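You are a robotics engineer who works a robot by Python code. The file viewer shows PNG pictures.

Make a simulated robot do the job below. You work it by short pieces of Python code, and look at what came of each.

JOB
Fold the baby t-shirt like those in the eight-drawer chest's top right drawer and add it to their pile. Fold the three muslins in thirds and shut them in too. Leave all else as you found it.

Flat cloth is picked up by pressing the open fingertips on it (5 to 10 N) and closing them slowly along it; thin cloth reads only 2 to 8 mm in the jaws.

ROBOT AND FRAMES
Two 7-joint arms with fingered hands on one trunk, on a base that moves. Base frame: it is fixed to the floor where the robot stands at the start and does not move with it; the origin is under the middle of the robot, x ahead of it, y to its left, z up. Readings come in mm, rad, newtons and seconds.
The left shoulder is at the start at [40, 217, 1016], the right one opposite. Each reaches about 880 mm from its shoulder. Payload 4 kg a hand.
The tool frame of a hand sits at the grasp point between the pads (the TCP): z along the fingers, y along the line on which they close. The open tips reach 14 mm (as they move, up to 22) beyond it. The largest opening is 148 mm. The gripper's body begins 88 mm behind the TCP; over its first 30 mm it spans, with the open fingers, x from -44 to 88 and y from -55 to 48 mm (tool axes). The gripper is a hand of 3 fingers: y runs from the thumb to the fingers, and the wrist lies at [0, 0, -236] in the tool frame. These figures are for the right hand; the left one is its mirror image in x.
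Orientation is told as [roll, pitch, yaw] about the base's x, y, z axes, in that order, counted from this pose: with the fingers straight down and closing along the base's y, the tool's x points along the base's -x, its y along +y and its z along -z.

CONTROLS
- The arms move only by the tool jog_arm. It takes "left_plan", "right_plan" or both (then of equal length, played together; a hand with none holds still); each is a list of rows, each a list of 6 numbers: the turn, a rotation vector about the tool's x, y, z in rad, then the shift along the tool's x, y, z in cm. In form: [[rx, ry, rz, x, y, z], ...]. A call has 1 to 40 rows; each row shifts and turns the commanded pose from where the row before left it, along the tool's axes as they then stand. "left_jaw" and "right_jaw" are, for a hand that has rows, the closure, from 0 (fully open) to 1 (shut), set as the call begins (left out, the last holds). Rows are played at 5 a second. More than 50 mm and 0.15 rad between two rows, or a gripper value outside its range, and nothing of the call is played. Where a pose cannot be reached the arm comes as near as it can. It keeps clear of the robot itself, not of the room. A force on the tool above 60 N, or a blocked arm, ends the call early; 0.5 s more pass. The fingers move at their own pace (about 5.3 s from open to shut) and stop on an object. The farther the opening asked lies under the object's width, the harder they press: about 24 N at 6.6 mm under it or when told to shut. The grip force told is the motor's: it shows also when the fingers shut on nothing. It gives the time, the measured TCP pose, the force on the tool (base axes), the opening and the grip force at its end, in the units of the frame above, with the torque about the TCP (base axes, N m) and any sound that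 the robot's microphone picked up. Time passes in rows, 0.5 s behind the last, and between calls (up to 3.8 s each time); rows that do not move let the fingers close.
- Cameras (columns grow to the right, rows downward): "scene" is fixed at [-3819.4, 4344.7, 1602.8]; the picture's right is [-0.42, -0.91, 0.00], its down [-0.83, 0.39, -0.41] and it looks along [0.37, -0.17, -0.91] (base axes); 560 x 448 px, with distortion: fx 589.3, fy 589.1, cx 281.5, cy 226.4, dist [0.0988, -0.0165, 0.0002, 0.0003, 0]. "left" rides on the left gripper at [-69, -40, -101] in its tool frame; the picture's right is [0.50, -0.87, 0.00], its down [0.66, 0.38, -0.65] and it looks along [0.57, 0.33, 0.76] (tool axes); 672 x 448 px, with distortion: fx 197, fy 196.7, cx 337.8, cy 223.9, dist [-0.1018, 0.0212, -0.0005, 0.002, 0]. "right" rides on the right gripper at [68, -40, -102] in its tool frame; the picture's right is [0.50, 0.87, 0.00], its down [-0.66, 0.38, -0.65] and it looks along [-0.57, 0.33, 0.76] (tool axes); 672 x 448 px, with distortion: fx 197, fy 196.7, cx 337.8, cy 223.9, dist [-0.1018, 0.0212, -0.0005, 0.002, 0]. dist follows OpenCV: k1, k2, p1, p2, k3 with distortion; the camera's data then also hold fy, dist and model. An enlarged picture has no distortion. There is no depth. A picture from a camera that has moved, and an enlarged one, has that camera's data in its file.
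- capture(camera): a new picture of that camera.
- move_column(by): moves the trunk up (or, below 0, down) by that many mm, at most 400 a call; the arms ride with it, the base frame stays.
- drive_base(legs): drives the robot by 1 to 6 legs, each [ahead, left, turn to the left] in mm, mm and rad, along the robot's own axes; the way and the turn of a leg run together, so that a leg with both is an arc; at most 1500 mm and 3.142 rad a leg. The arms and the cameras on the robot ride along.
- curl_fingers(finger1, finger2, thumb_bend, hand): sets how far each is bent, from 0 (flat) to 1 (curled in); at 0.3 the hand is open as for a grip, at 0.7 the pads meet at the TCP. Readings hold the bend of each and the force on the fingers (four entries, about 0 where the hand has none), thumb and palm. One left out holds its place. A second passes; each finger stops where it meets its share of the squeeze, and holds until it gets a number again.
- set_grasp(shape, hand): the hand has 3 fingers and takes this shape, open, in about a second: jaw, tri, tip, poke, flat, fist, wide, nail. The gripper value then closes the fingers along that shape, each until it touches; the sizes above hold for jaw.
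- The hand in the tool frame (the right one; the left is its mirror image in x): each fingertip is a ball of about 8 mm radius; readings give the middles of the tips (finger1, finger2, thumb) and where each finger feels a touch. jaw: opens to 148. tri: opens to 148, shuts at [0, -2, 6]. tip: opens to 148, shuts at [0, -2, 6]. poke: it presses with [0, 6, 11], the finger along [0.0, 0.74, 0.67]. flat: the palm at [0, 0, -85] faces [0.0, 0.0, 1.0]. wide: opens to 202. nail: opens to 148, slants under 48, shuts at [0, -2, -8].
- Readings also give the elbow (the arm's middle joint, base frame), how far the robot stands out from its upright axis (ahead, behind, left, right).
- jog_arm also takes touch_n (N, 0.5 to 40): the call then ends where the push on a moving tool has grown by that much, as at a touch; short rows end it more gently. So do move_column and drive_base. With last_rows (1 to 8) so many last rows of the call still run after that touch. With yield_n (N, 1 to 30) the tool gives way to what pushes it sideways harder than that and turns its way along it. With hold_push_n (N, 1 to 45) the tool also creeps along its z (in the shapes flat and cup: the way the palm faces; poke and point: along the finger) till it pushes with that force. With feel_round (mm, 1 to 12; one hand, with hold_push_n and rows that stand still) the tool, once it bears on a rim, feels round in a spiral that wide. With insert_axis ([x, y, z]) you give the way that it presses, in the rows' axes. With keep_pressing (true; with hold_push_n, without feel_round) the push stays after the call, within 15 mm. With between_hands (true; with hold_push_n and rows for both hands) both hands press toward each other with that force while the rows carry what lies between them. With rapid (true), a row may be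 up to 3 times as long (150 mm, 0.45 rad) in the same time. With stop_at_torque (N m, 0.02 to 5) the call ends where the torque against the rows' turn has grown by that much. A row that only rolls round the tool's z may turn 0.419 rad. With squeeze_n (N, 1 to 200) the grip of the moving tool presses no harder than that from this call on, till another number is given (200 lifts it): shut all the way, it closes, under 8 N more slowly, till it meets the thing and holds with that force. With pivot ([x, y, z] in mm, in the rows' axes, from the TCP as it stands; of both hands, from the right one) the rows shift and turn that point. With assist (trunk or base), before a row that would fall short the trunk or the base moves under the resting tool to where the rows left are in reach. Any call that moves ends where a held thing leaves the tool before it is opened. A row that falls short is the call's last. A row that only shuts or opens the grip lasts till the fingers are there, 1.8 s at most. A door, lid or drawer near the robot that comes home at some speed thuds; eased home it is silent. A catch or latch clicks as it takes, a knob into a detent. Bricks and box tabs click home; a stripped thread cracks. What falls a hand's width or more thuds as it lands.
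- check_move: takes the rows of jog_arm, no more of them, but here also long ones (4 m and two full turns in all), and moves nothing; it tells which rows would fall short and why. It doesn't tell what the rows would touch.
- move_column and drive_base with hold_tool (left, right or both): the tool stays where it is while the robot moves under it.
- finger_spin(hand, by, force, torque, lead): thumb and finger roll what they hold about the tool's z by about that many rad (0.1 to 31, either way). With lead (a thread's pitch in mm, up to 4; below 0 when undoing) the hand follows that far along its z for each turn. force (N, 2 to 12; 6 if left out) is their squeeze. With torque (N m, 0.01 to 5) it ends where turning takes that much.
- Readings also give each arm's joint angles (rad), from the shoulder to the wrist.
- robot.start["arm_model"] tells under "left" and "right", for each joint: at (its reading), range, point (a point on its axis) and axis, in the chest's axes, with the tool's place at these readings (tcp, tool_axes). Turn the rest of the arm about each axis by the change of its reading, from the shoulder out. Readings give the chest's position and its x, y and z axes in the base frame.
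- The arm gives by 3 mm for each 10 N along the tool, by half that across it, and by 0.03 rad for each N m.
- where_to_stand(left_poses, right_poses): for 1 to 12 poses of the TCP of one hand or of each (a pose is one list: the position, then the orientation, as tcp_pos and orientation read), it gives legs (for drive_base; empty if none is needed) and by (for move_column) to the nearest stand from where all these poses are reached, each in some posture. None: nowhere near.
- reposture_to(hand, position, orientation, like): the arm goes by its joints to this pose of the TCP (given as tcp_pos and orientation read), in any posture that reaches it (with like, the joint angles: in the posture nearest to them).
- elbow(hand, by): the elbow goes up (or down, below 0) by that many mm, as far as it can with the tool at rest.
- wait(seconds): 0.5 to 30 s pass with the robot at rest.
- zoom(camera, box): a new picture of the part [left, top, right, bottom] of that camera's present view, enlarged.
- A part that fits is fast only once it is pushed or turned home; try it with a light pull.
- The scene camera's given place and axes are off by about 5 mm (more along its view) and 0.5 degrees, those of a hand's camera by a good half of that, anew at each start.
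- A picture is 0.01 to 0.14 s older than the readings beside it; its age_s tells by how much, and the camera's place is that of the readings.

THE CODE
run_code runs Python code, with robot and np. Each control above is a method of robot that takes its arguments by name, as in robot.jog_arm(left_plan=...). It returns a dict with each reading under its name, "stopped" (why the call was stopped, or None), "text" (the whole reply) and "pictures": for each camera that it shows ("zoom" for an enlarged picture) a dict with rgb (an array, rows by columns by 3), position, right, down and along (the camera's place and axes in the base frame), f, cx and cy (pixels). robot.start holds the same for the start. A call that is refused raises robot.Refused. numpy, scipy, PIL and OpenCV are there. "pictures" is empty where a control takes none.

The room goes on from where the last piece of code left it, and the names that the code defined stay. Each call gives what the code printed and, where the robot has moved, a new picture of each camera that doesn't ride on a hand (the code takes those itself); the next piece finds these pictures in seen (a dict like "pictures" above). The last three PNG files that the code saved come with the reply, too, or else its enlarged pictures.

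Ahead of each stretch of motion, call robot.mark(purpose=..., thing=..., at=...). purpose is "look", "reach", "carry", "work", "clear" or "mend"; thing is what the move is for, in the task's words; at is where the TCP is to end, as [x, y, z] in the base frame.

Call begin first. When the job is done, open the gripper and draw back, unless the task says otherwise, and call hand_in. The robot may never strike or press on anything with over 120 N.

Request:
begin()

```text
The code runs in /workdir/runs/start0.
t: 0.0
left_tcp_pos: [551.7, 191.6, 884.9]
left_orientation: [0.0, 0.0, 0.0]
left_force: [0.0, 0.0, 0.0]
left_wrist_torque: [0.0, 0.0, 0.0]
left_finger_gap: 147.8
left_grip_force: 0.0
left_shape: jaw
left_bend: [0.3, 0.3, 0.3]
left_finger forces: [0.0, 0.0, 0.0, 0.0, 0.1, 0.0]
left_fingertips: [[-71.2, 41.1, 6.4], [70.7, 42.0, 6.0], [0.8, -81.9, 6.1]]
left_joint angles: [1.841, 0.578, -1.676, 1.482, -2.012, 1.998, -1.332]
left_elbow: [351.0, 391.0, 1099.0]
right_tcp_pos: [441.4, -278.2, 926.0]
right_orientation: [0.0, 0.0, 0.0]
right_force: [0.0, 0.0, 0.0]
right_wrist_torque: [0.0, 0.0, 0.0]
right_finger_gap: 147.8
right_grip_force: 0.1
right_shape: jaw
right_bend: [0.3, 0.3, 0.3]
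right_finger forces: [0.1, 0.0, 0.0, 0.0, 0.0, 0.0]
right_fingertips: [[70.8, 41.3, 6.5], [-70.8, 41.3, 6.4], [0.0, -82.1, 6.2]]
right_joint angles: [1.906, 0.929, -1.538, 1.906, -2.079, 2.234, 1.784]
right_elbow: [269.0, -491.0, 1097.0]
trunk travel left (down, up): [-186.0, 320.0]
robot x, y, heading: [1.3, -3.1, 0.002]
stands out: [650.0, 280.0, 460.0, 560.0]
chest position: [4.7, -0.5, 1015.5]
chest axes: [[1.0, 0.0, -0.0046], [0.0, 1.0, 0.0005], [0.0046, -0.0005, 1.0]]
at 0 s; pictures: scene
```

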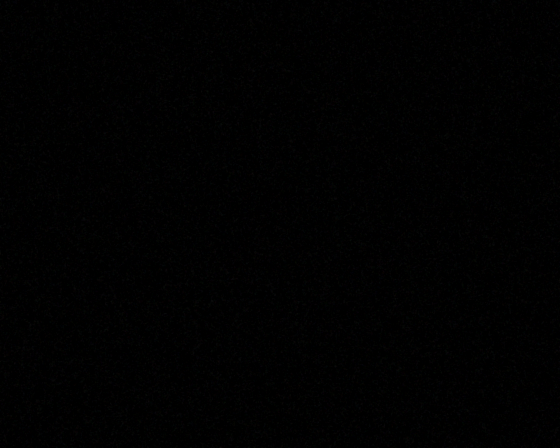

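```python
from PIL import Image
import cv2, json
print(robot.start.keys())
print(robot.start['text'])
print(json.dumps(robot.start['arm_model'],default=str))
def cap(c,name=None):
    r=robot.capture(camera=c)
    p=r['pictures'][c]
    Image.fromarray(p['rgb']).save((name or c)+'.png')
    return p
P={}
for c in ['scene','left','right']:
    P[c]=cap(c)
    print(c,{k:v for k,v in P[c].items() if k!='rgb'},P[c]['rgb'].mean(),P[c]['rgb'].max())
```

```text
dict_keys(['stopped', 'text', 't', 'left_tcp_pos', 'left_orientation', 'left_force', 'left_wrist_torque', 'left_finger_gap', 'left_grip_force', 'left_shape', 'left_bend', 'left_finger forces', 'left_fingertips', 'left_joint angles', 'left_elbow', 'right_tcp_pos', 'right_orientation', 'right_force', 'right_wrist_torque', 'right_finger_gap', 'right_grip_force', 'right_shape', 'right_bend', 'right_finger forces', 'right_fingertips', 'right_joint angles', 'right_elbow', 'trunk travel left (down, up)', 'robot x, y, heading', 'stands out', 'chest position', 'chest axes', 'pictures', 'arm_model'])
t: 0.0
left_tcp_pos: [551.7, 191.6, 884.9]
left_orientation: [0.0, 0.0, 0.0]
left_force: [0.0, 0.0, 0.0]
left_wrist_torque: [0.0, 0.0, 0.0]
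left_finger_gap: 147.8
left_grip_force: 0.0
left_shape: jaw
left_bend: [0.3, 0.3, 0.3]
left_finger forces: [0.0, 0.0, 0.0, 0.0, 0.1, 0.0]
left_fingertips: [[-71.2, 41.1, 6.4], [70.7, 42.0, 6.0], [0.8, -81.9, 6.1]]
left_joint angles: [1.841, 0.578, -1.676, 1.482, -2.012, 1.998, -1.332]
left_elbow: [351.0, 391.0, 1099.0]
right_tcp_pos: [441.4, -278.2, 926.0]
right_orientation: [0.0, 0.0, 0.0]
right_force: [0.0, 0.0, 0.0]
right_wrist_torque: [0.0, 0.0, 0.0]
right_finger_gap: 147.8
right_grip_force: 0.1
right_shape: jaw
right_bend: [0.3, 0.3, 0.3]
right_finger forces: [0.1, 0.0, 0.0, 0.0, 0.0, 0.0]
right_fingertips: [[70.8, 41.3, 6.5], [-70.8, 41.3, 6.4], [0.0, -82.1, 6.2]]
right_joint angles: [1.906, 0.929, -1.538, 1.906, -2.079, 2.234, 1.784]
right_elbow: [269.0, -491.0, 1097.0]
trunk travel left (down, up): [-186.0, 320.0]
robot x, y, heading: [1.3, -3.1, 0.002]
stands out: [650.0, 280.0, 460.0, 560.0]
chest position: [4.7, -0.5, 1015.5]
chest axes: [[1.0, 0.0, -0.0046], [0.0, 1.0, 0.0005], [0.0046, -0.0005, 1.0]]
{"left": {"at": [1.8415, 0.57718, -1.67587, 1.48126, -2.01271, 1.99823, -1.33238], "range": [[-1.15192, 2.96706], [-0.40143, 2.56563], [-2.56563, 2.56563], [0.03491, 2.51327], [-2.86234, 2.86234], [-2.86234, 2.86234], [-3.00197, 3.00197]], "point": [[35.3, 146.9, 0.9], [35.3, 217.1, 0.9], [123.7, 276.9, 25.8], [346.4, 391.3, 85.4], [424.2, 340.5, 98.1], [541.4, 192.9, 110.8], [541.9, 192.8, 55.8]], "axis": [[0.0, -1.0, 0.0005], [-0.2719, 0.0005, 0.9623], [-0.8065, -0.5457, -0.2276], [0.2154, 0.0873, -0.9726], [-0.6205, 0.7813, -0.0673], [0.2001, 0.8422, 0.5007], [-0.0088, 0.0015, 1.0]], "slides": [false, false, false, false, false, false, false], "tcp": [543.5, 192.5, -124.9], "tool_axes": [[-1.0, 0.0, -0.0088], [0.0, 1.0, -0.0014], [0.0088, -0.0015, -1.0]]}, "right":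 {"at": [1.9052, 0.92834, -1.53729, 1.90607, -2.07939, 2.2342, 1.7839], "range": [[-1.15192, 2.96706], [-0.40143, 2.56563], [-2.56563, 2.56563], [0.03491, 2.51327], [-2.86234, 2.86234], [-2.86234, 2.86234], [-3.00197, 3.00197]], "point": [[35.3, -145.9, 1.1], [35.3, -216.0, 1.1], [97.2, -303.8, 23.0], [264.0, -490.4, 82.9], [333.3, -433.5, 110.7], [430.8, -277.0, 151.3], [431.3, -277.0, 96.3]], "axis": [[0.0, -1.0, 0.0005], [0.3325, -0.0005, -0.9431], [0.565, -0.8006, 0.1996], [-0.3577, -0.0196, 0.9336], [0.5163, 0.8289, 0.2152], [-0.1795, 0.8457, -0.5026], [0.0086, -0.001, -1.0]], "slides": [false, false, false, false, false, false, false], "tcp": [432.9, -277.2, -84.3], "tool_axes": [[-1.0, -0.0008, -0.0086], [-0.0008, 1.0, -0.0011], [0.0086, -0.001, -1.0]]}}
scene {'position': array([-3819.4,  4344.7,  1602.8]), 'right': array([-0.4241, -0.9056,  0.    ]), 'down': array([-0.8251,  0.3864, -0.4122]), 'along': array([ 0.3733, -0.1748, -0.9111]), 'f': 589.3, 'cx': 281.5, 'cy': 226.4, 'fy': 589.1, 'dist': array([ 0.0988, -0.0165,  0.0002,  0.0003,  0.    ]), 'model': 'radial', 'age_s': 0.046} 1.0601163903061224 12
left {'position': array([620.2, 152.4, 986.4]), 'right': array([-4.989e-01, -8.667e-01, -4.000e-04]), 'down': array([-0.6564,  0.3776,  0.6531]), 'along': array([-0.5659,  0.3261, -0.7573]), 'f': 197.0, 'cx': 337.8, 'cy': 223.9, 'fy': 196.7, 'dist': array([-0.1018,  0.0212, -0.0005,  0.002 ,  0.    ]), 'model': 'radial', 'age_s': 0.042} 69.11795037025227 209
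right {'position': array([ 373.5, -317.5, 1026.5]), 'right': array([-0.5018,  0.865 , -0.    ]), 'down': array([0.6539, 0.3794, 0.6545]), 'along': array([ 0.5662,  0.3284, -0.7561]), 'f': 197.0, 'cx': 337.8, 'cy': 223.9, 'fy': 196.7, 'dist': array([-0.1018,  0.0212, -0.0005,  0.002 ,  0.    ]), 'model': 'radial', 'age_s': 0.04} 88.77379513003117 255
at 0 s; pictures: scene.png, left.png, right.png
```

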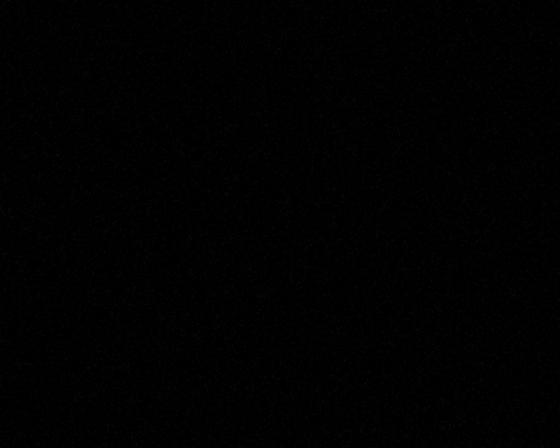

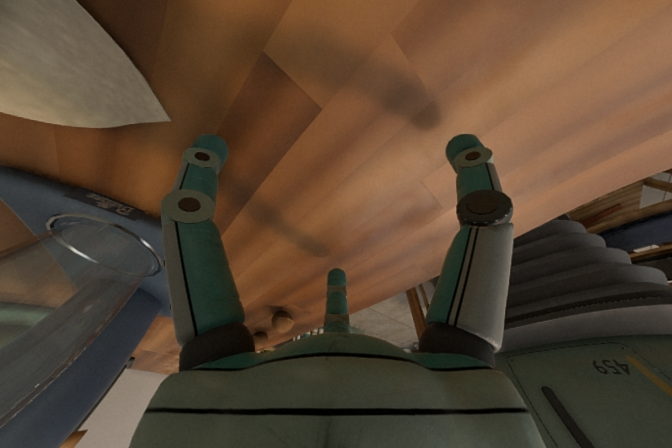

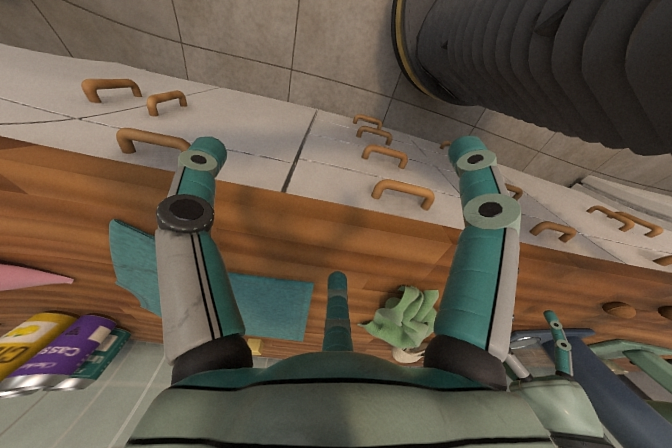

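```python
acc=np.zeros((448,560,3))
N=30
for i in range(N):
    acc+=robot.capture(camera='scene')['pictures']['scene']['rgb']
acc/=N
print(acc.mean(),acc.std(),acc.min(),acc.max())
b=cv2.GaussianBlur(acc,(0,0),3)
print(b.min(),b.max())
Image.fromarray(np.clip((b-b.min())/(b.max()-b.min())*255,0,255).astype(np.uint8)).save('s.png')

def proj(p,X):
    X=np.asarray(X,float); d=X-p['position']
    x=d@p['right']; y=d@p['down']; z=d@p['along']
    zz=np.where(z>1e-6,z,1e-6)
    x=x/zz;y=y/zz
    if p.get('dist') is not None:
        k1,k2,p1,p2,k3=p['dist']
        r2=x*x+y*y
        rad=1+k1*r2+k2*r2**2+k3*r2**3
        x,y=x*rad+2*p1*x*y+p2*(r2+2*x*x), y*rad+p1*(r2+2*y*y)+2*p2*x*y
    u=p['f']*x+p['cx']; v=p.get('fy',p['f'])*y+p['cy']
    u=np.where(z>1e-6,u,-1e4)
    return np.stack([u,v],-1)
def ray(p,uv):
    u,v=uv
    x=(u-p['cx'])/p['f']; y=(v-p['cy'])/p.get('fy',p['f'])
    if p.get('dist') is not None:
        k1,k2,p1,p2,k3=p['dist']
        x0,y0=x,y
        for i in range(200):
            r2=x*x+y*y
            rad=1+k1*r2+k2*r2**2+k3*r2**3
            xd,yd=x*rad+2*p1*x*y+p2*(r2+2*x*x), y*rad+p1*(r2+2*y*y)+2*p2*x*y
            x+=0.6*(x0-xd);y+=0.6*(y0-yd)
    d=x*p['right']+y*p['down']+p['along']
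    return d/np.linalg.norm(d)
def hit(p,uv,z):
    d=ray(p,uv); return p['position']+d*(z-p['position'][2])/d[2]
def virt(p,along,f=300,W=900,H=700,up=(0,0,1)):
    a=np.array(along,float);a/=np.linalg.norm(a)
    r=np.cross(a,up);r/=np.linalg.norm(r);d=np.cross(a,r)
    u,v=np.meshgrid(np.arange(W),np.arange(H))
    X=p['position']+((u-W/2)/f)[...,None]*r+((v-H/2)/f)[...,None]*d+a
    uv=proj(p,X).astype(np.float32)
    im=cv2.remap(p['rgb'],uv[...,0],uv[...,1],cv2.INTER_CUBIC)
    return dict(rgb=im,position=p['position'],right=r,down=d,along=a,f=f,cx=W/2,cy=H/2)
def save(p,n):
    Image.fromarray(p['rgb'] if isinstance(p,dict) else p).save(n+'.png')
save(virt(P['right'],P['right']['along'],f=260,W=1100,H=800),'vr')
save(virt(P['left'],P['left']['along'],f=260,W=1100,H=800),'vl')
```

```text
1.0613045192035149 0.28925737647597916 0.03333333333333333 2.6666666666666665
0.8705361546701865 1.314152529483346
at 0 s; pictures: s.png, vr.png, vl.png
```

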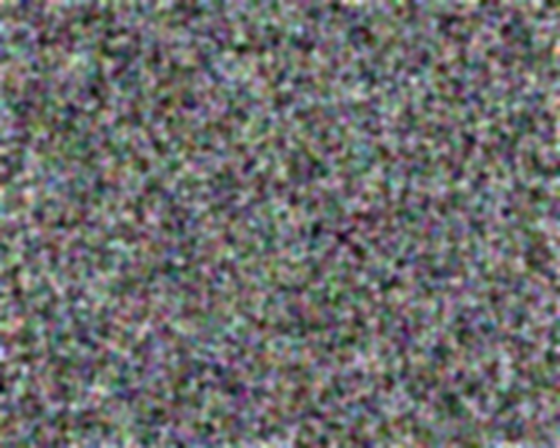

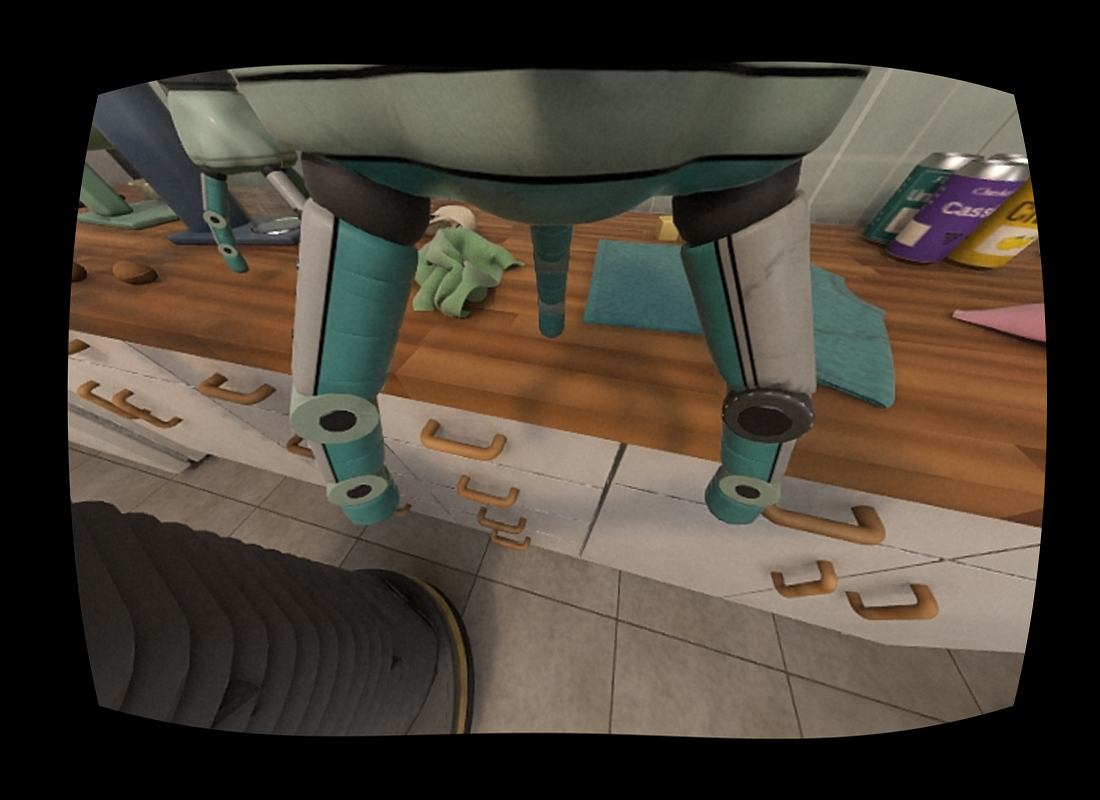

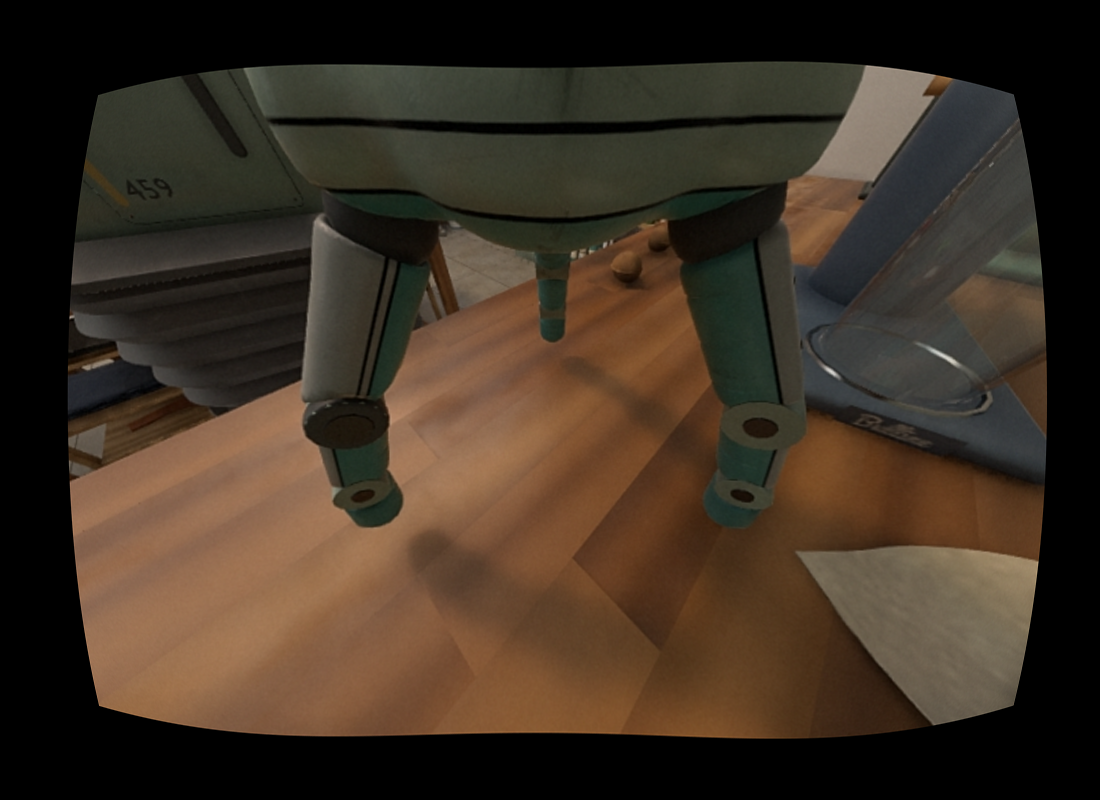

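```python
def zm(c,box,name=None,up=True):
    p=robot.zoom(camera=c,box=box)['pictures']['zoom']
    if name:
        im=p['rgb']
        if up and p['down'][2]>0: im=im[::-1,::-1]
        save(np.ascontiguousarray(im),name)
    return p
def tri(*obs):
    A=np.zeros((3,3));b=np.zeros(3)
    for p,uv in obs:
        d=ray(p,uv);M=np.eye(3)-np.outer(d,d);A+=M;b+=M@p['position']
    X=np.linalg.solve(A,b)
    return X,[float(np.linalg.norm(np.cross(X-p['position'],ray(p,uv)))) for p,uv in obs]
print(tri((P['right'],(619,308)),(P['left'],(282,321))))
z1=zm('left',[250,270,450,380],'z1')
z2=zm('left',[520,150,672,300],'z2')
z3=zm('right',[480,270,672,420],'z3')
print({k:v for k,v in z1.items() if k!='rgb'},z1['rgb'].shape)
```

```text
(array([402.28280716, 375.8133972 , 865.13524876]), [0.8027220024121559, 0.8027220024122013])
{'position': array([620.2, 152.4, 986.4]), 'right': array([-4.989e-01, -8.667e-01, -4.000e-04]), 'down': array([-0.6564,  0.3776,  0.6531]), 'along': array([-0.5659,  0.3261, -0.7573]), 'f': 605.8, 'cx': 295.5, 'cy': -111.1, 'age_s': 0.042} (448, 672, 3)
at 0 s; pictures: z1.png, z2.png, z3.png
```

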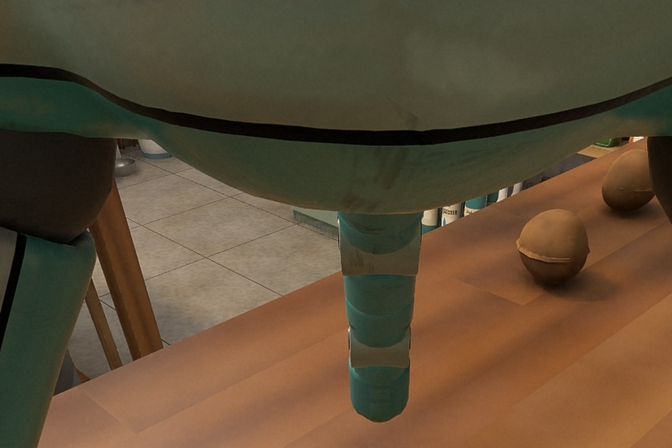

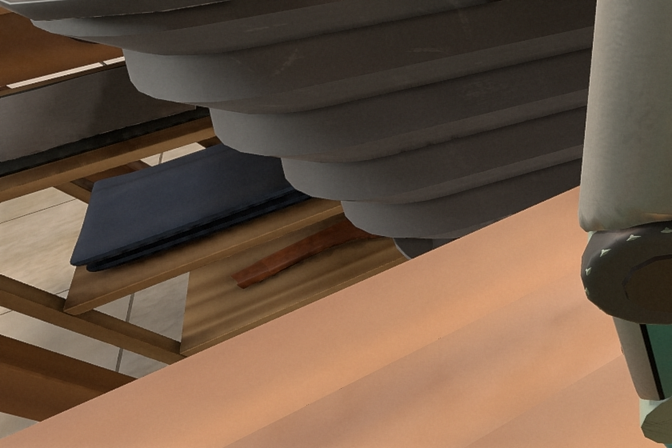

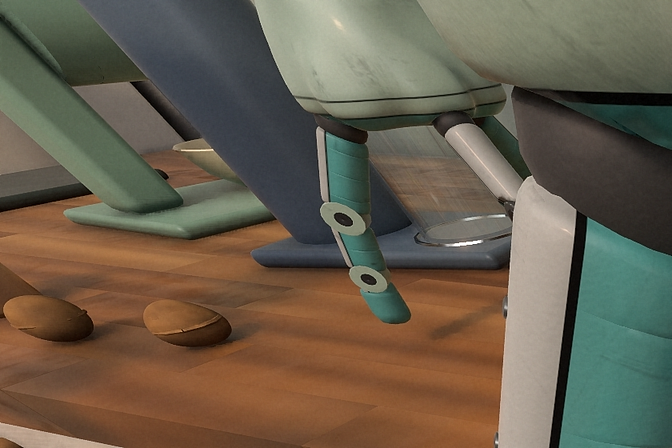

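```python
from scipy.spatial.transform import Rotation as Rot, Slerp
R0=np.array([[-1,0,0],[0,1,0],[0,0,-1]],float)
def Rof(o): return Rot.from_euler('xyz',o).as_matrix()@R0
def oof(R): return Rot.from_matrix(R@R0.T).as_euler('xyz')
S=dict(robot.start)
def upd(r):
    for k,v in r.items():
        if k!='pictures': S[k]=v
    return r
def pose(h): return np.array(S[h+'_tcp_pos'],float),Rof(S[h+'_orientation'])
def ortho(p,z,x0,x1,y0,y1,s=1.0):
    # picture: up=+x, left=+y ; s px/mm
    H=int((x1-x0)*s);W=int((y1-y0)*s)
    u,v=np.meshgrid(np.arange(W),np.arange(H))
    X=np.stack([x1-v/s,y1-u/s,np.full(u.shape,z,float)],-1)
    uv=proj(p,X).astype(np.float32)
    if p.get('dist') is not None:
        d=X-p['position']; c=(d@p['along'])/np.linalg.norm(d,axis=-1)
        uv[c<0.3]=-100
    return cv2.remap(p['rgb'],uv[...,0],uv[...,1],cv2.INTER_CUBIC)
def grid(im,x0,x1,y0,y1,s,step=100):
    im=im.copy()
    for x in range(int(np.ceil(x0/step)*step),int(x1)+1,step):
        v=int(round((x1-x)*s)); ov=im.copy(); cv2.line(ov,(0,v),(im.shape[1],v),(255,255,0),1); im=cv2.addWeighted(ov,0.35,im,0.65,0); cv2.putText(im,str(x),(2,v-2),0,0.4,(255,255,0),1)
    for y in range(int(np.ceil(y0/step)*step),int(y1)+1,step):
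        u=int(round((y1-y)*s)); ov=im.copy(); cv2.line(ov,(u,0),(u,im.shape[0]),(255,255,0),1); im=cv2.addWeighted(ov,0.35,im,0.65,0); cv2.putText(im,str(y),(u+2,12),0,0.4,(255,255,0),1)
    return im
box=(200,1100,-900,700)
save(grid(ortho(P['right'],850,*box,0.7),*box,0.7),'o1')
save(grid(ortho(P['left'],850,*box,0.7),*box,0.7),'o2')
for uv in [(0,447),(100,440),(671,447),(600,440)]: print(ray(P['right'],uv))
```

```text
code4:17: RuntimeWarning: overflow encountered in cast
  uv=proj(p,X).astype(np.float32)
[ 0.94553834 -0.3254669   0.00534254]
[ 0.98295074 -0.182193    0.02476996]
[0.19869621 0.98004716 0.00523254]
[0.29327479 0.95589406 0.01601383]
at 0 s; pictures: o1.png, o2.png
```

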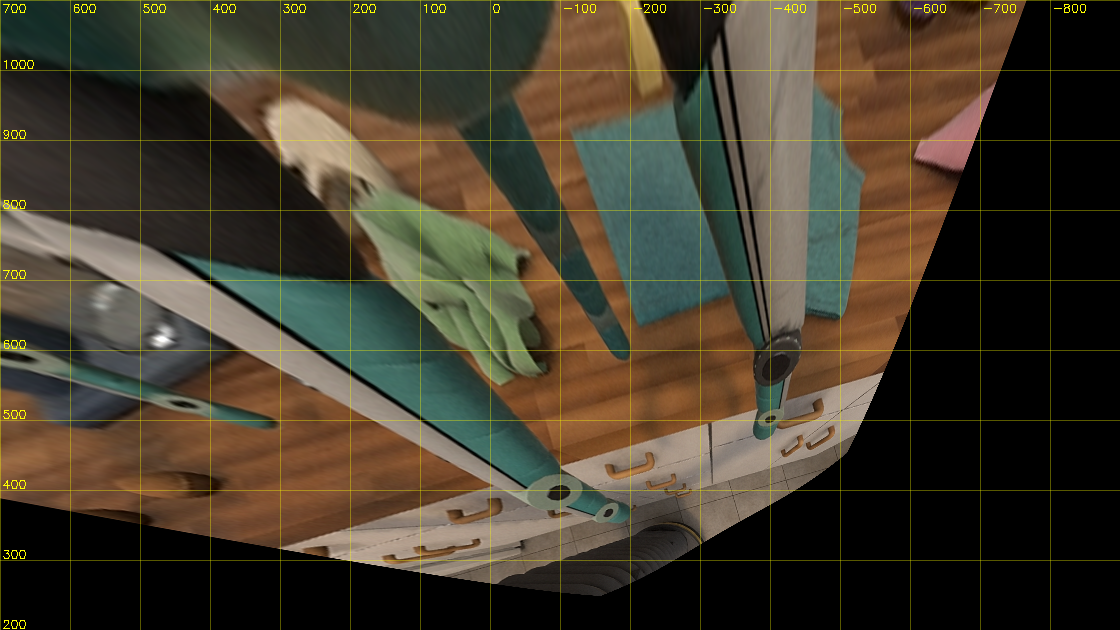

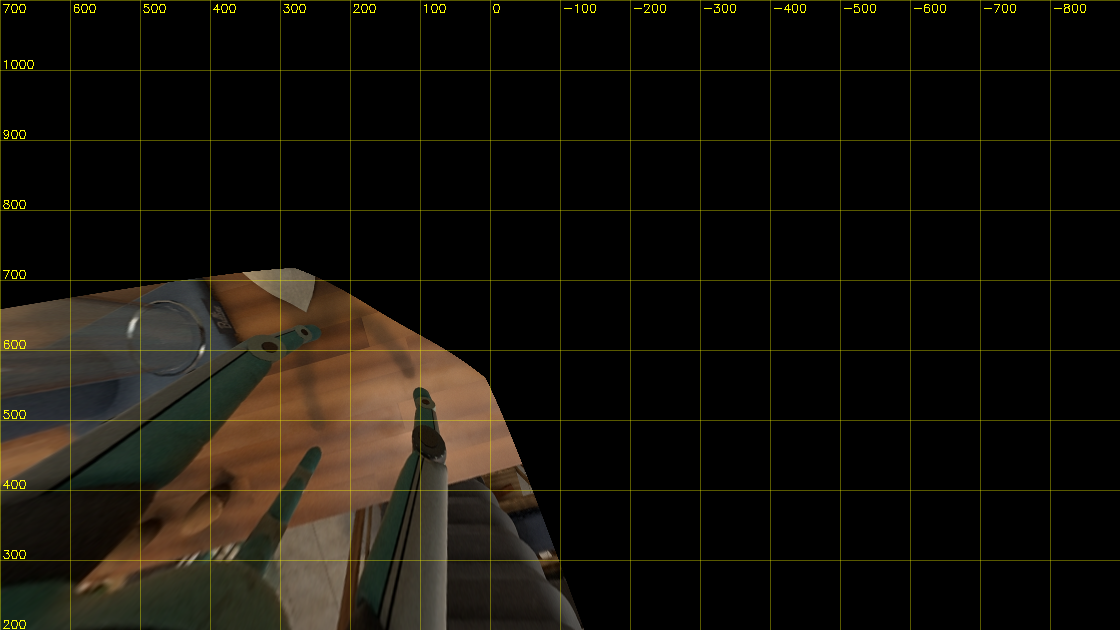

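```python
import warnings; warnings.filterwarnings('ignore')
def Rz(a): return Rot.from_euler('z',a).as_matrix()
def down(yaw): return Rz(yaw)@R0
def rows_from(poses,p,R):
    rows=[]
    for q,Q in poses:
        rv=Rot.from_matrix(R.T@Q).as_rotvec(); sh=R.T@(q-p)/10
        rows.append([float(v) for v in list(rv)+list(sh)]); p,R=q,Q
    return rows
def path(p,R,wps,n=None,v=40,w=0.12,smooth=True):
    # wps: list of (pos,R); returns list of n poses evenly spread in "time", corners rounded a little
    ps=[np.array(p,float)]+[np.array(a,float) for a,_ in wps]; Rs=[R]+[b for _,b in wps]
    c=[max(np.linalg.norm(ps[i+1]-ps[i])/v,Rot.from_matrix(Rs[i].T@Rs[i+1]).magnitude()/w,1e-3) for i in range(len(wps))]
    T=np.concatenate([[0],np.cumsum(c)])
    if n is None: n=max(1,int(np.ceil(T[-1]))+(1 if smooth and T[-1]>3 else 0))
    if smooth and n>3:
        wt=np.ones(n); wt[0]=wt[-1]=0.5
    else: wt=np.ones(n)
    t=np.clip(np.cumsum(wt)/wt.sum()*T[-1],0,T[-1])
    sl=Slerp(T,Rot.from_matrix(Rs))
    PP=np.stack([np.interp(t,T,[q[k] for q in ps]) for k in range(3)],-1)
    return [(PP[i],sl(t[i]).as_matrix()) for i in range(n)]
def plan(left=None,right=None,v=40,w=0.12,n=None,smooth=True):
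    d={h:x for h,x in (('left',left),('right',right)) if x is not None}
    if n is None: n=max(len(path(*pose(h),x,v=v,w=w,smooth=smooth)) for h,x in d.items())
    return {h+'_plan':rows_from(path(*pose(h),x,n=n,v=v,w=w,smooth=smooth),*pose(h)) for h,x in d.items()}
def brief(r,hs=('left','right')):
    print('t',r['t'],'stopped',r['stopped'],'base',r.get('robot x, y, heading'),'chest z',r['chest position'][2])
    for h in hs:
        print(' ',h,r[h+'_tcp_pos'],r[h+'_orientation'],'F',r[h+'_force'],'gap',r[h+'_finger_gap'],'grip',r[h+'_grip_force'],'q',r[h+'_joint angles'],'el',r[h+'_elbow'])
    known=set(robot.start.keys())
    for l in r['text'].split('\n'):
        if l.split(':')[0] not in known: print('  >>',l)
def go(left=None,right=None,v=40,w=0.12,n=None,smooth=True,**kw):
    r=upd(robot.jog_arm(**plan(left,right,v,w,n,smooth),**kw)); brief(r,[h for h,x in (('left',left),('right',right)) if x is not None]); return r
def chk(left=None,right=None,v=40,w=0.12,n=None):
    r=robot.check_move(**plan(left,right,v,w,n)); print(r['text']); return r
L=[([520,190,940],down(-0.2)),([400,230,1000],down(-1.3))]
R_=[([450,-280,1000],down(-0.25))]
chk(L,R_)
```

```text
every row is in reach
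left fingertips at the last pose, as now bent (base frame): [[457.0, 173.0, 995.0], [419.0, 310.0, 995.0], [320.0, 209.0, 995.0]]
right fingertips at the last pose, as now bent (base frame): [[390.0, -222.0, 995.0], [528.0, -257.0, 995.0], [429.0, -359.0, 995.0]]
at 0 s; pictures: scene
```

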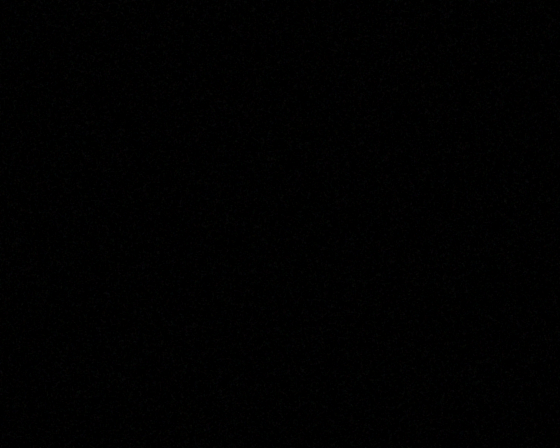

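```python
robot.mark(purpose='look',thing='the t-shirt, muslins and chest',at=[450,-280,1250])
go(L,R_)
r=upd(robot.move_column(by=250)); brief(r)
A={c:cap(c) for c in ['left','right']}
for c in A: save(virt(A[c],A[c]['along'],f=260,W=1000,H=700),c)
```

```text
t 3.6 stopped None base [1.3, -3.1, 0.002] chest z 1015.5
  left [398.5, 230.4, 1000.6] [0.003, 0.0, -1.299] F [0.3, -0.3, -0.2] gap 147.8 grip 0.0 q [2.232, 0.829, -1.71, 1.948, -1.778, 2.149, -2.484] el [255.0, 466.0, 1178.0]
  right [448.6, -279.6, 1000.8] [0.002, 0.002, -0.25] F [-0.6, -0.2, 0.5] gap 147.8 grip 0.0 q [2.072, 0.862, -1.566, 1.738, -2.091, 2.412, 1.843] el [269.0, -474.0, 1142.0]
  >> left joints allow a turn about the tool's z of: [0.524, -5.76]
  >> right joints allow a turn about the tool's z of: [1.396, -4.887]
t 7.3 stopped None base [1.3, -3.1, 0.002] chest z 1265.3
  left [398.8, 230.9, 1249.9] [0.003, 0.0, -1.299] F [-0.2, 0.2, 0.0] gap 147.8 grip 0.1 q [2.222, 0.833, -1.693, 1.953, -1.789, 2.162, -2.485] el [255.0, 467.0, 1425.0]
  right [449.2, -279.4, 1250.1] [0.002, 0.004, -0.25] F [0.0, 0.5, 0.7] gap 147.8 grip 0.1 q [2.072, 0.862, -1.566, 1.742, -2.087, 2.41, 1.847] el [268.0, -474.0, 1391.0]
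at 7 s; pictures: scene, left.png, right.png
```

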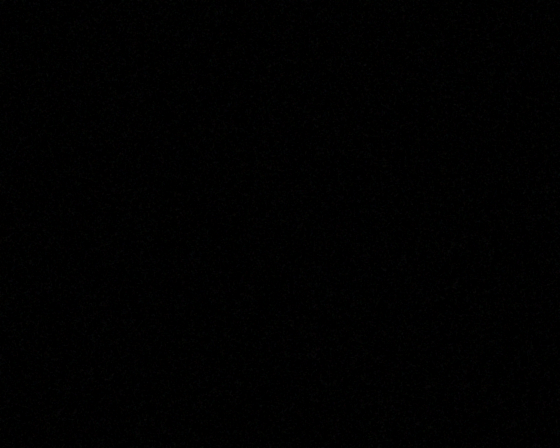

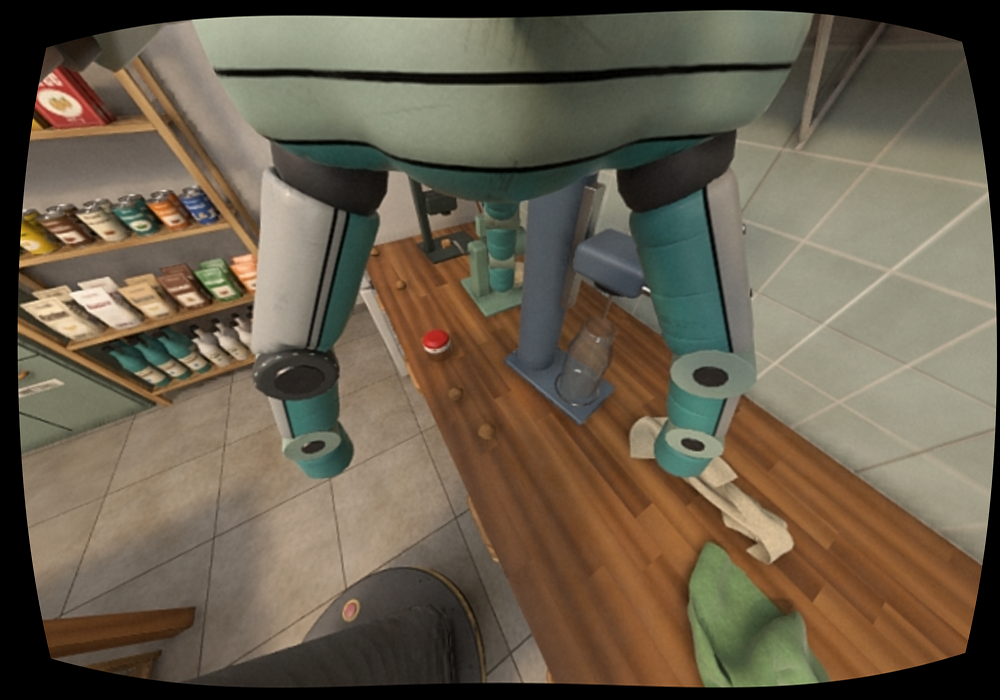

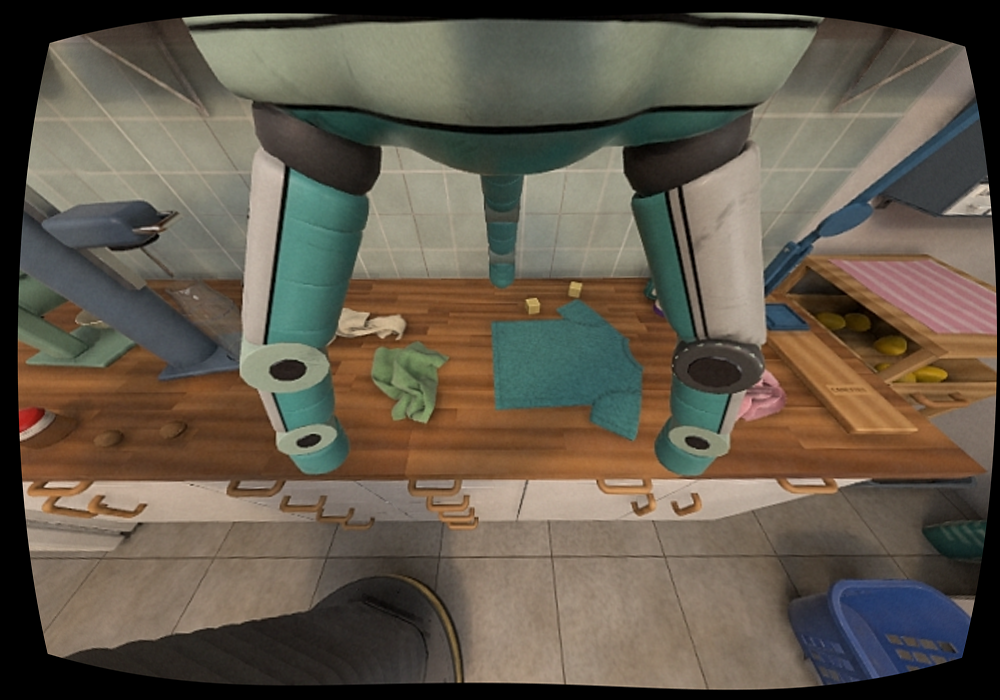

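```python
save(A['right'],'raw')
za=zm('right',[225,150,420,280],'za')
zb=zm('right',[330,90,560,243],'zb')
```

```text
at 7 s; pictures: raw.png, za.png, zb.png
```

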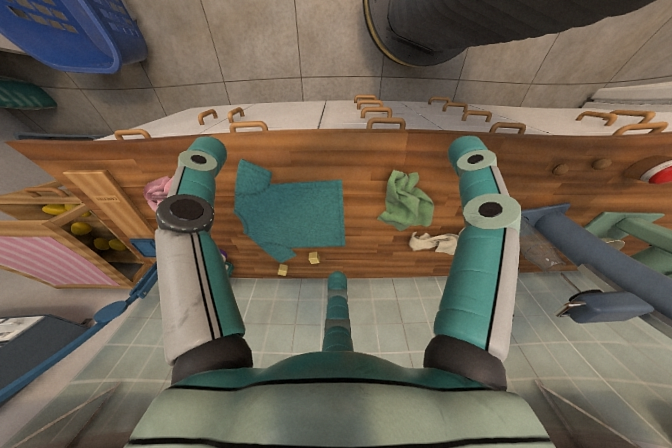

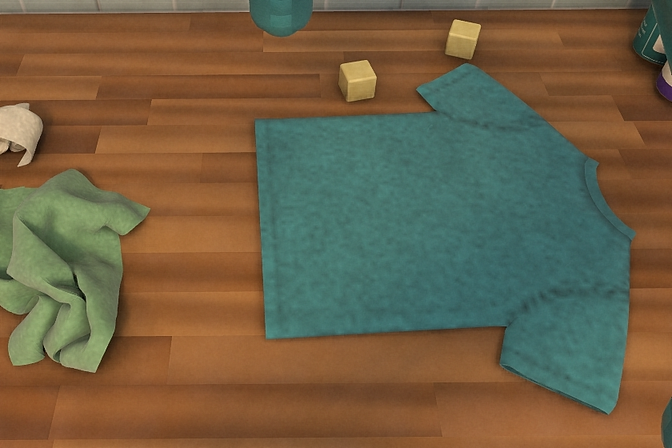

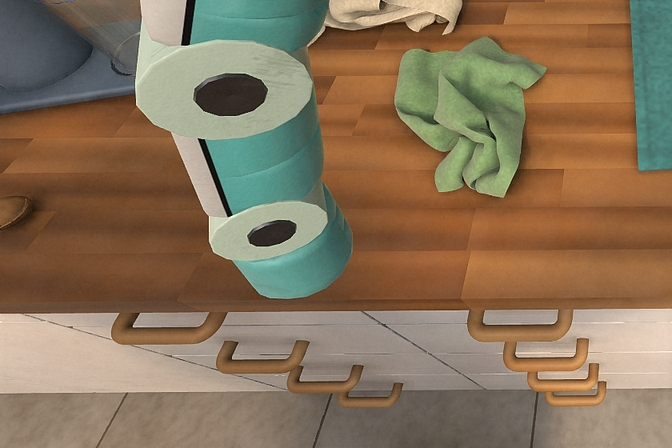

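```python
def zuv(p,u,v): # coordinates in a 180deg-turned zoom picture -> original
    H,W=p['rgb'].shape[:2]; return (W-1-u,H-1-v)
print(tri((P['right'],(312.5,282)),(za,zuv(za,265,338))))
print(tri((P['right'],(302,339)),(za,zuv(za,255,120))))
print(tri((P['right'],(111,220)),(za,zuv(za,611,414))))
print('handle',tri((P['right'],(403,185)),(zb,zuv(zb,520,331))))
print('handle2',tri((P['right'],(385,149)),(zb,zuv(zb,546,363))))
for uv in [(20,141),(110,140),(250,131),(330,129),(430,130),(560,135)]:
    print(uv,hit(A['right'],uv,850))
for uv in [(250,279),(300,278),(400,277),(560,270)]:
    print('wall',uv,hit(A['right'],uv,850))
```

```text
(array([ 624.81532204, -216.9175277 ,  855.99432099]), [0.4874917799176297, 0.48749177991767567])
(array([ 880.87493834, -128.39762548,  855.48434849]), [0.06820723258755035, 0.06820723258755261])
(array([ 632.23059712, -492.01230789,  861.42764838]), [0.6830187306841163, 0.683018730684096])
handle (array([ 471.27526881, -118.60251919,  701.1697631 ]), [0.12570889404392888, 0.12570889404425892])
handle2 (array([ 470.7056259 , -119.05149855,  514.36352374]), [0.8982694737197375, 0.8982694737195698])
(20, 141) [  739.07568554 -1077.27910957   850.        ]
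(110, 140) [ 668.79564479 -855.23148185  850.        ]
(250, 131) [ 557.3094119  -472.55730779  850.        ]
(330, 129) [ 503.73400653 -282.61055893  850.        ]
(430, 130) [435.64023318 -47.43415187 850.        ]
(560, 135) [335.08413388 295.57282801 850.        ]
wall (250, 279) [1222.55823868 -480.66028891  850.        ]
wall (300, 278) [1144.02065802 -257.9778082   850.        ]
wall (400, 277) [1018.16336102  171.97496204  850.        ]
wall (560, 270) [786.01242122 942.01712508 850.        ]
at 7 s; pictures: none, as the robot has not moved
```

```python
import time
TH=0.281; ZC=852.
def C2B(X):
    return np.asarray(X,float)@Rz(TH).T
def B2C(X):
    return np.asarray(X,float)@Rz(TH)
def toC(p):
    q=dict(p)
    for k in ('position','right','down','along'): q[k]=B2C(p[k])
    return q
def tiles(c,boxC,z,zoomf=3.0):
    # zoom tiles that cover boxC (counter frame) at height z
    base=toC(robot.capture(camera=c)['pictures'][c])
    x0,x1,y0,y1=boxC
    g=np.stack(np.meshgrid(np.linspace(x0,x1,30),np.linspace(y0,y1,30),[z]),-1).reshape(-1,3)
    d=g-base['position']; ok=(d@base['along'])/np.linalg.norm(d,axis=1)>0.33
    uv=proj(base,g[ok]); uv=uv[(uv[:,0]>-15)&(uv[:,0]<687)&(uv[:,1]>-15)&(uv[:,1]<463)]
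    w,h=672/zoomf,448/zoomf
    out=[]
    if len(uv)==0: return base,out
    u0,v0=np.maximum(uv.min(0)-3,0);u1,v1=np.minimum(uv.max(0)+3,[672,448])
    nu=max(1,int(np.ceil((u1-u0-w)/(w*0.85)))+1);nv=max(1,int(np.ceil((v1-v0-h)/(h*0.85)))+1)
    us=np.linspace(u0,u1-w,nu) if nu>1 else [np.clip((u0+u1-w)/2,0,672-w)]
    vs=np.linspace(v0,v1-h,nv) if nv>1 else [np.clip((v0+v1-h)/2,0,448-h)]
    for a in us:
        for b in vs:
            m=(uv[:,0]>a-5)&(uv[:,0]<a+w+5)&(uv[:,1]>b-5)&(uv[:,1]<b+h+5)
            if m.any(): out.append(toC(robot.zoom(camera=c,box=[float(a),float(b),float(min(a+w,672)),float(min(b+h,448))])['pictures']['zoom']))
    return base,out
def mosaic(T,boxC,z,s):
    base,out=T
    x0,x1,y0,y1=boxC
    im=ortho(base,z,*boxC,s).astype(float)
    H,W=im.shape[:2]
    u,v=np.meshgrid(np.arange(W),np.arange(H))
    X=np.stack([x1-v/s,y1-u/s,np.full(u.shape,z,float)],-1)
    acc=im*1e-3;wt=np.full((H,W),1e-3)
    for p in out:
        uv=np.clip(proj(p,X),-1e4,1e4).astype(np.float32)
        h,w=p['rgb'].shape[:2]
        k=np.clip(np.minimum(np.minimum(uv[...,0]-2,w-3-uv[...,0]),np.minimum(uv[...,1]-2,h-3-uv[...,1])),0,40)
        acc+=cv2.remap(p['rgb'],uv[...,0],uv[...,1],cv2.INTER_CUBIC)*k[...,None];wt+=k
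    return np.clip(acc/wt[...,None],0,255).astype(np.uint8)
def top(c,boxC,name,z=None,s=1.5,zoomf=3.0,step=50,T=None):
    z=ZC if z is None else z
    if T is None: T=tiles(c,boxC,z,zoomf)
    im=mosaic(T,boxC,z,s); save(grid(im,*boxC,s,step),name); return T
t0=time.time()
bx=(350,1100,-1300,500)
T1=top('right',bx,'top1',s=0.9,step=100)
bx2=(350,1100,-400,700)
T2=top('left',bx2,'top2',s=0.9,step=100)
print(time.time()-t0,len(T1[1]),len(T2[1]))
```

```text
13.329256772994995 8 9
at 7 s; pictures: top1.png, top2.png
```

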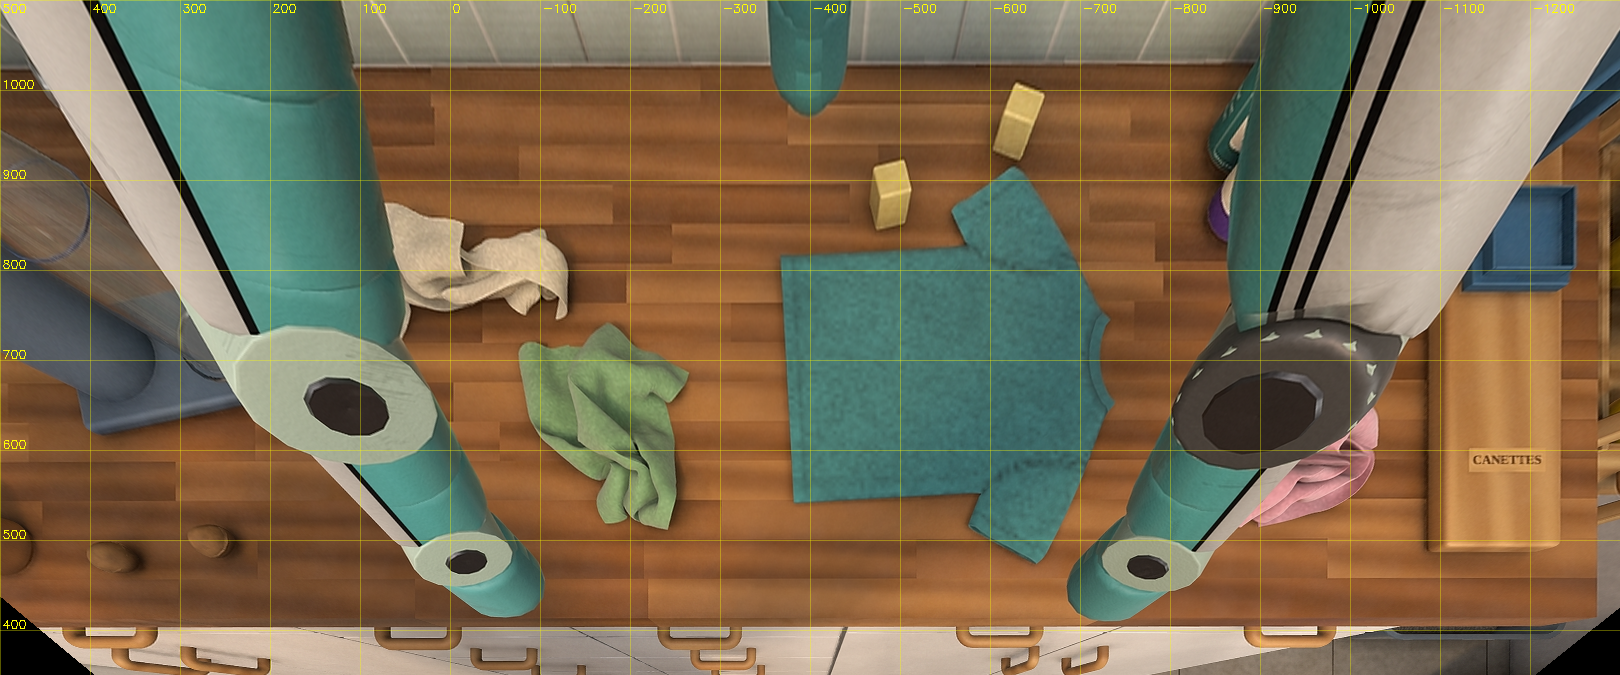

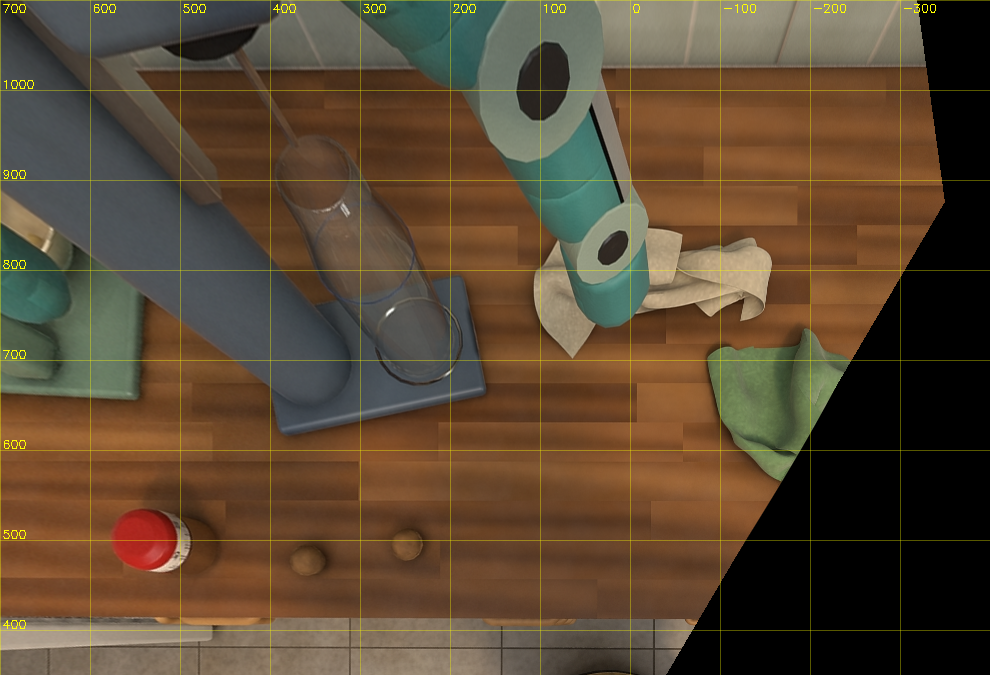

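```python
bf=(-900,700,-1800,1000)
save(grid(ortho(toC(A['right']),0,*bf,0.45),*bf,0.45,200),'f1')
save(grid(ortho(toC(A['left']),0,*bf,0.45),*bf,0.45,200),'f2')
def front(p,X,y0,y1,z0,z1,s):
    H=int((z1-z0)*s);W=int((y1-y0)*s)
    u,v=np.meshgrid(np.arange(W),np.arange(H))
    Q=np.stack([np.full(u.shape,X,float),y1-u/s,z1-v/s],-1)
    uv=np.clip(proj(p,Q),-1e4,1e4).astype(np.float32)
    return grid(cv2.remap(p['rgb'],uv[...,0],uv[...,1],cv2.INTER_CUBIC),z0,z1,y0,y1,s,100)
save(front(toC(P['right']),430,-1000,500,0,900,0.8),'f3')
```

```text
at 7 s; pictures: f1.png, f2.png, f3.png
```

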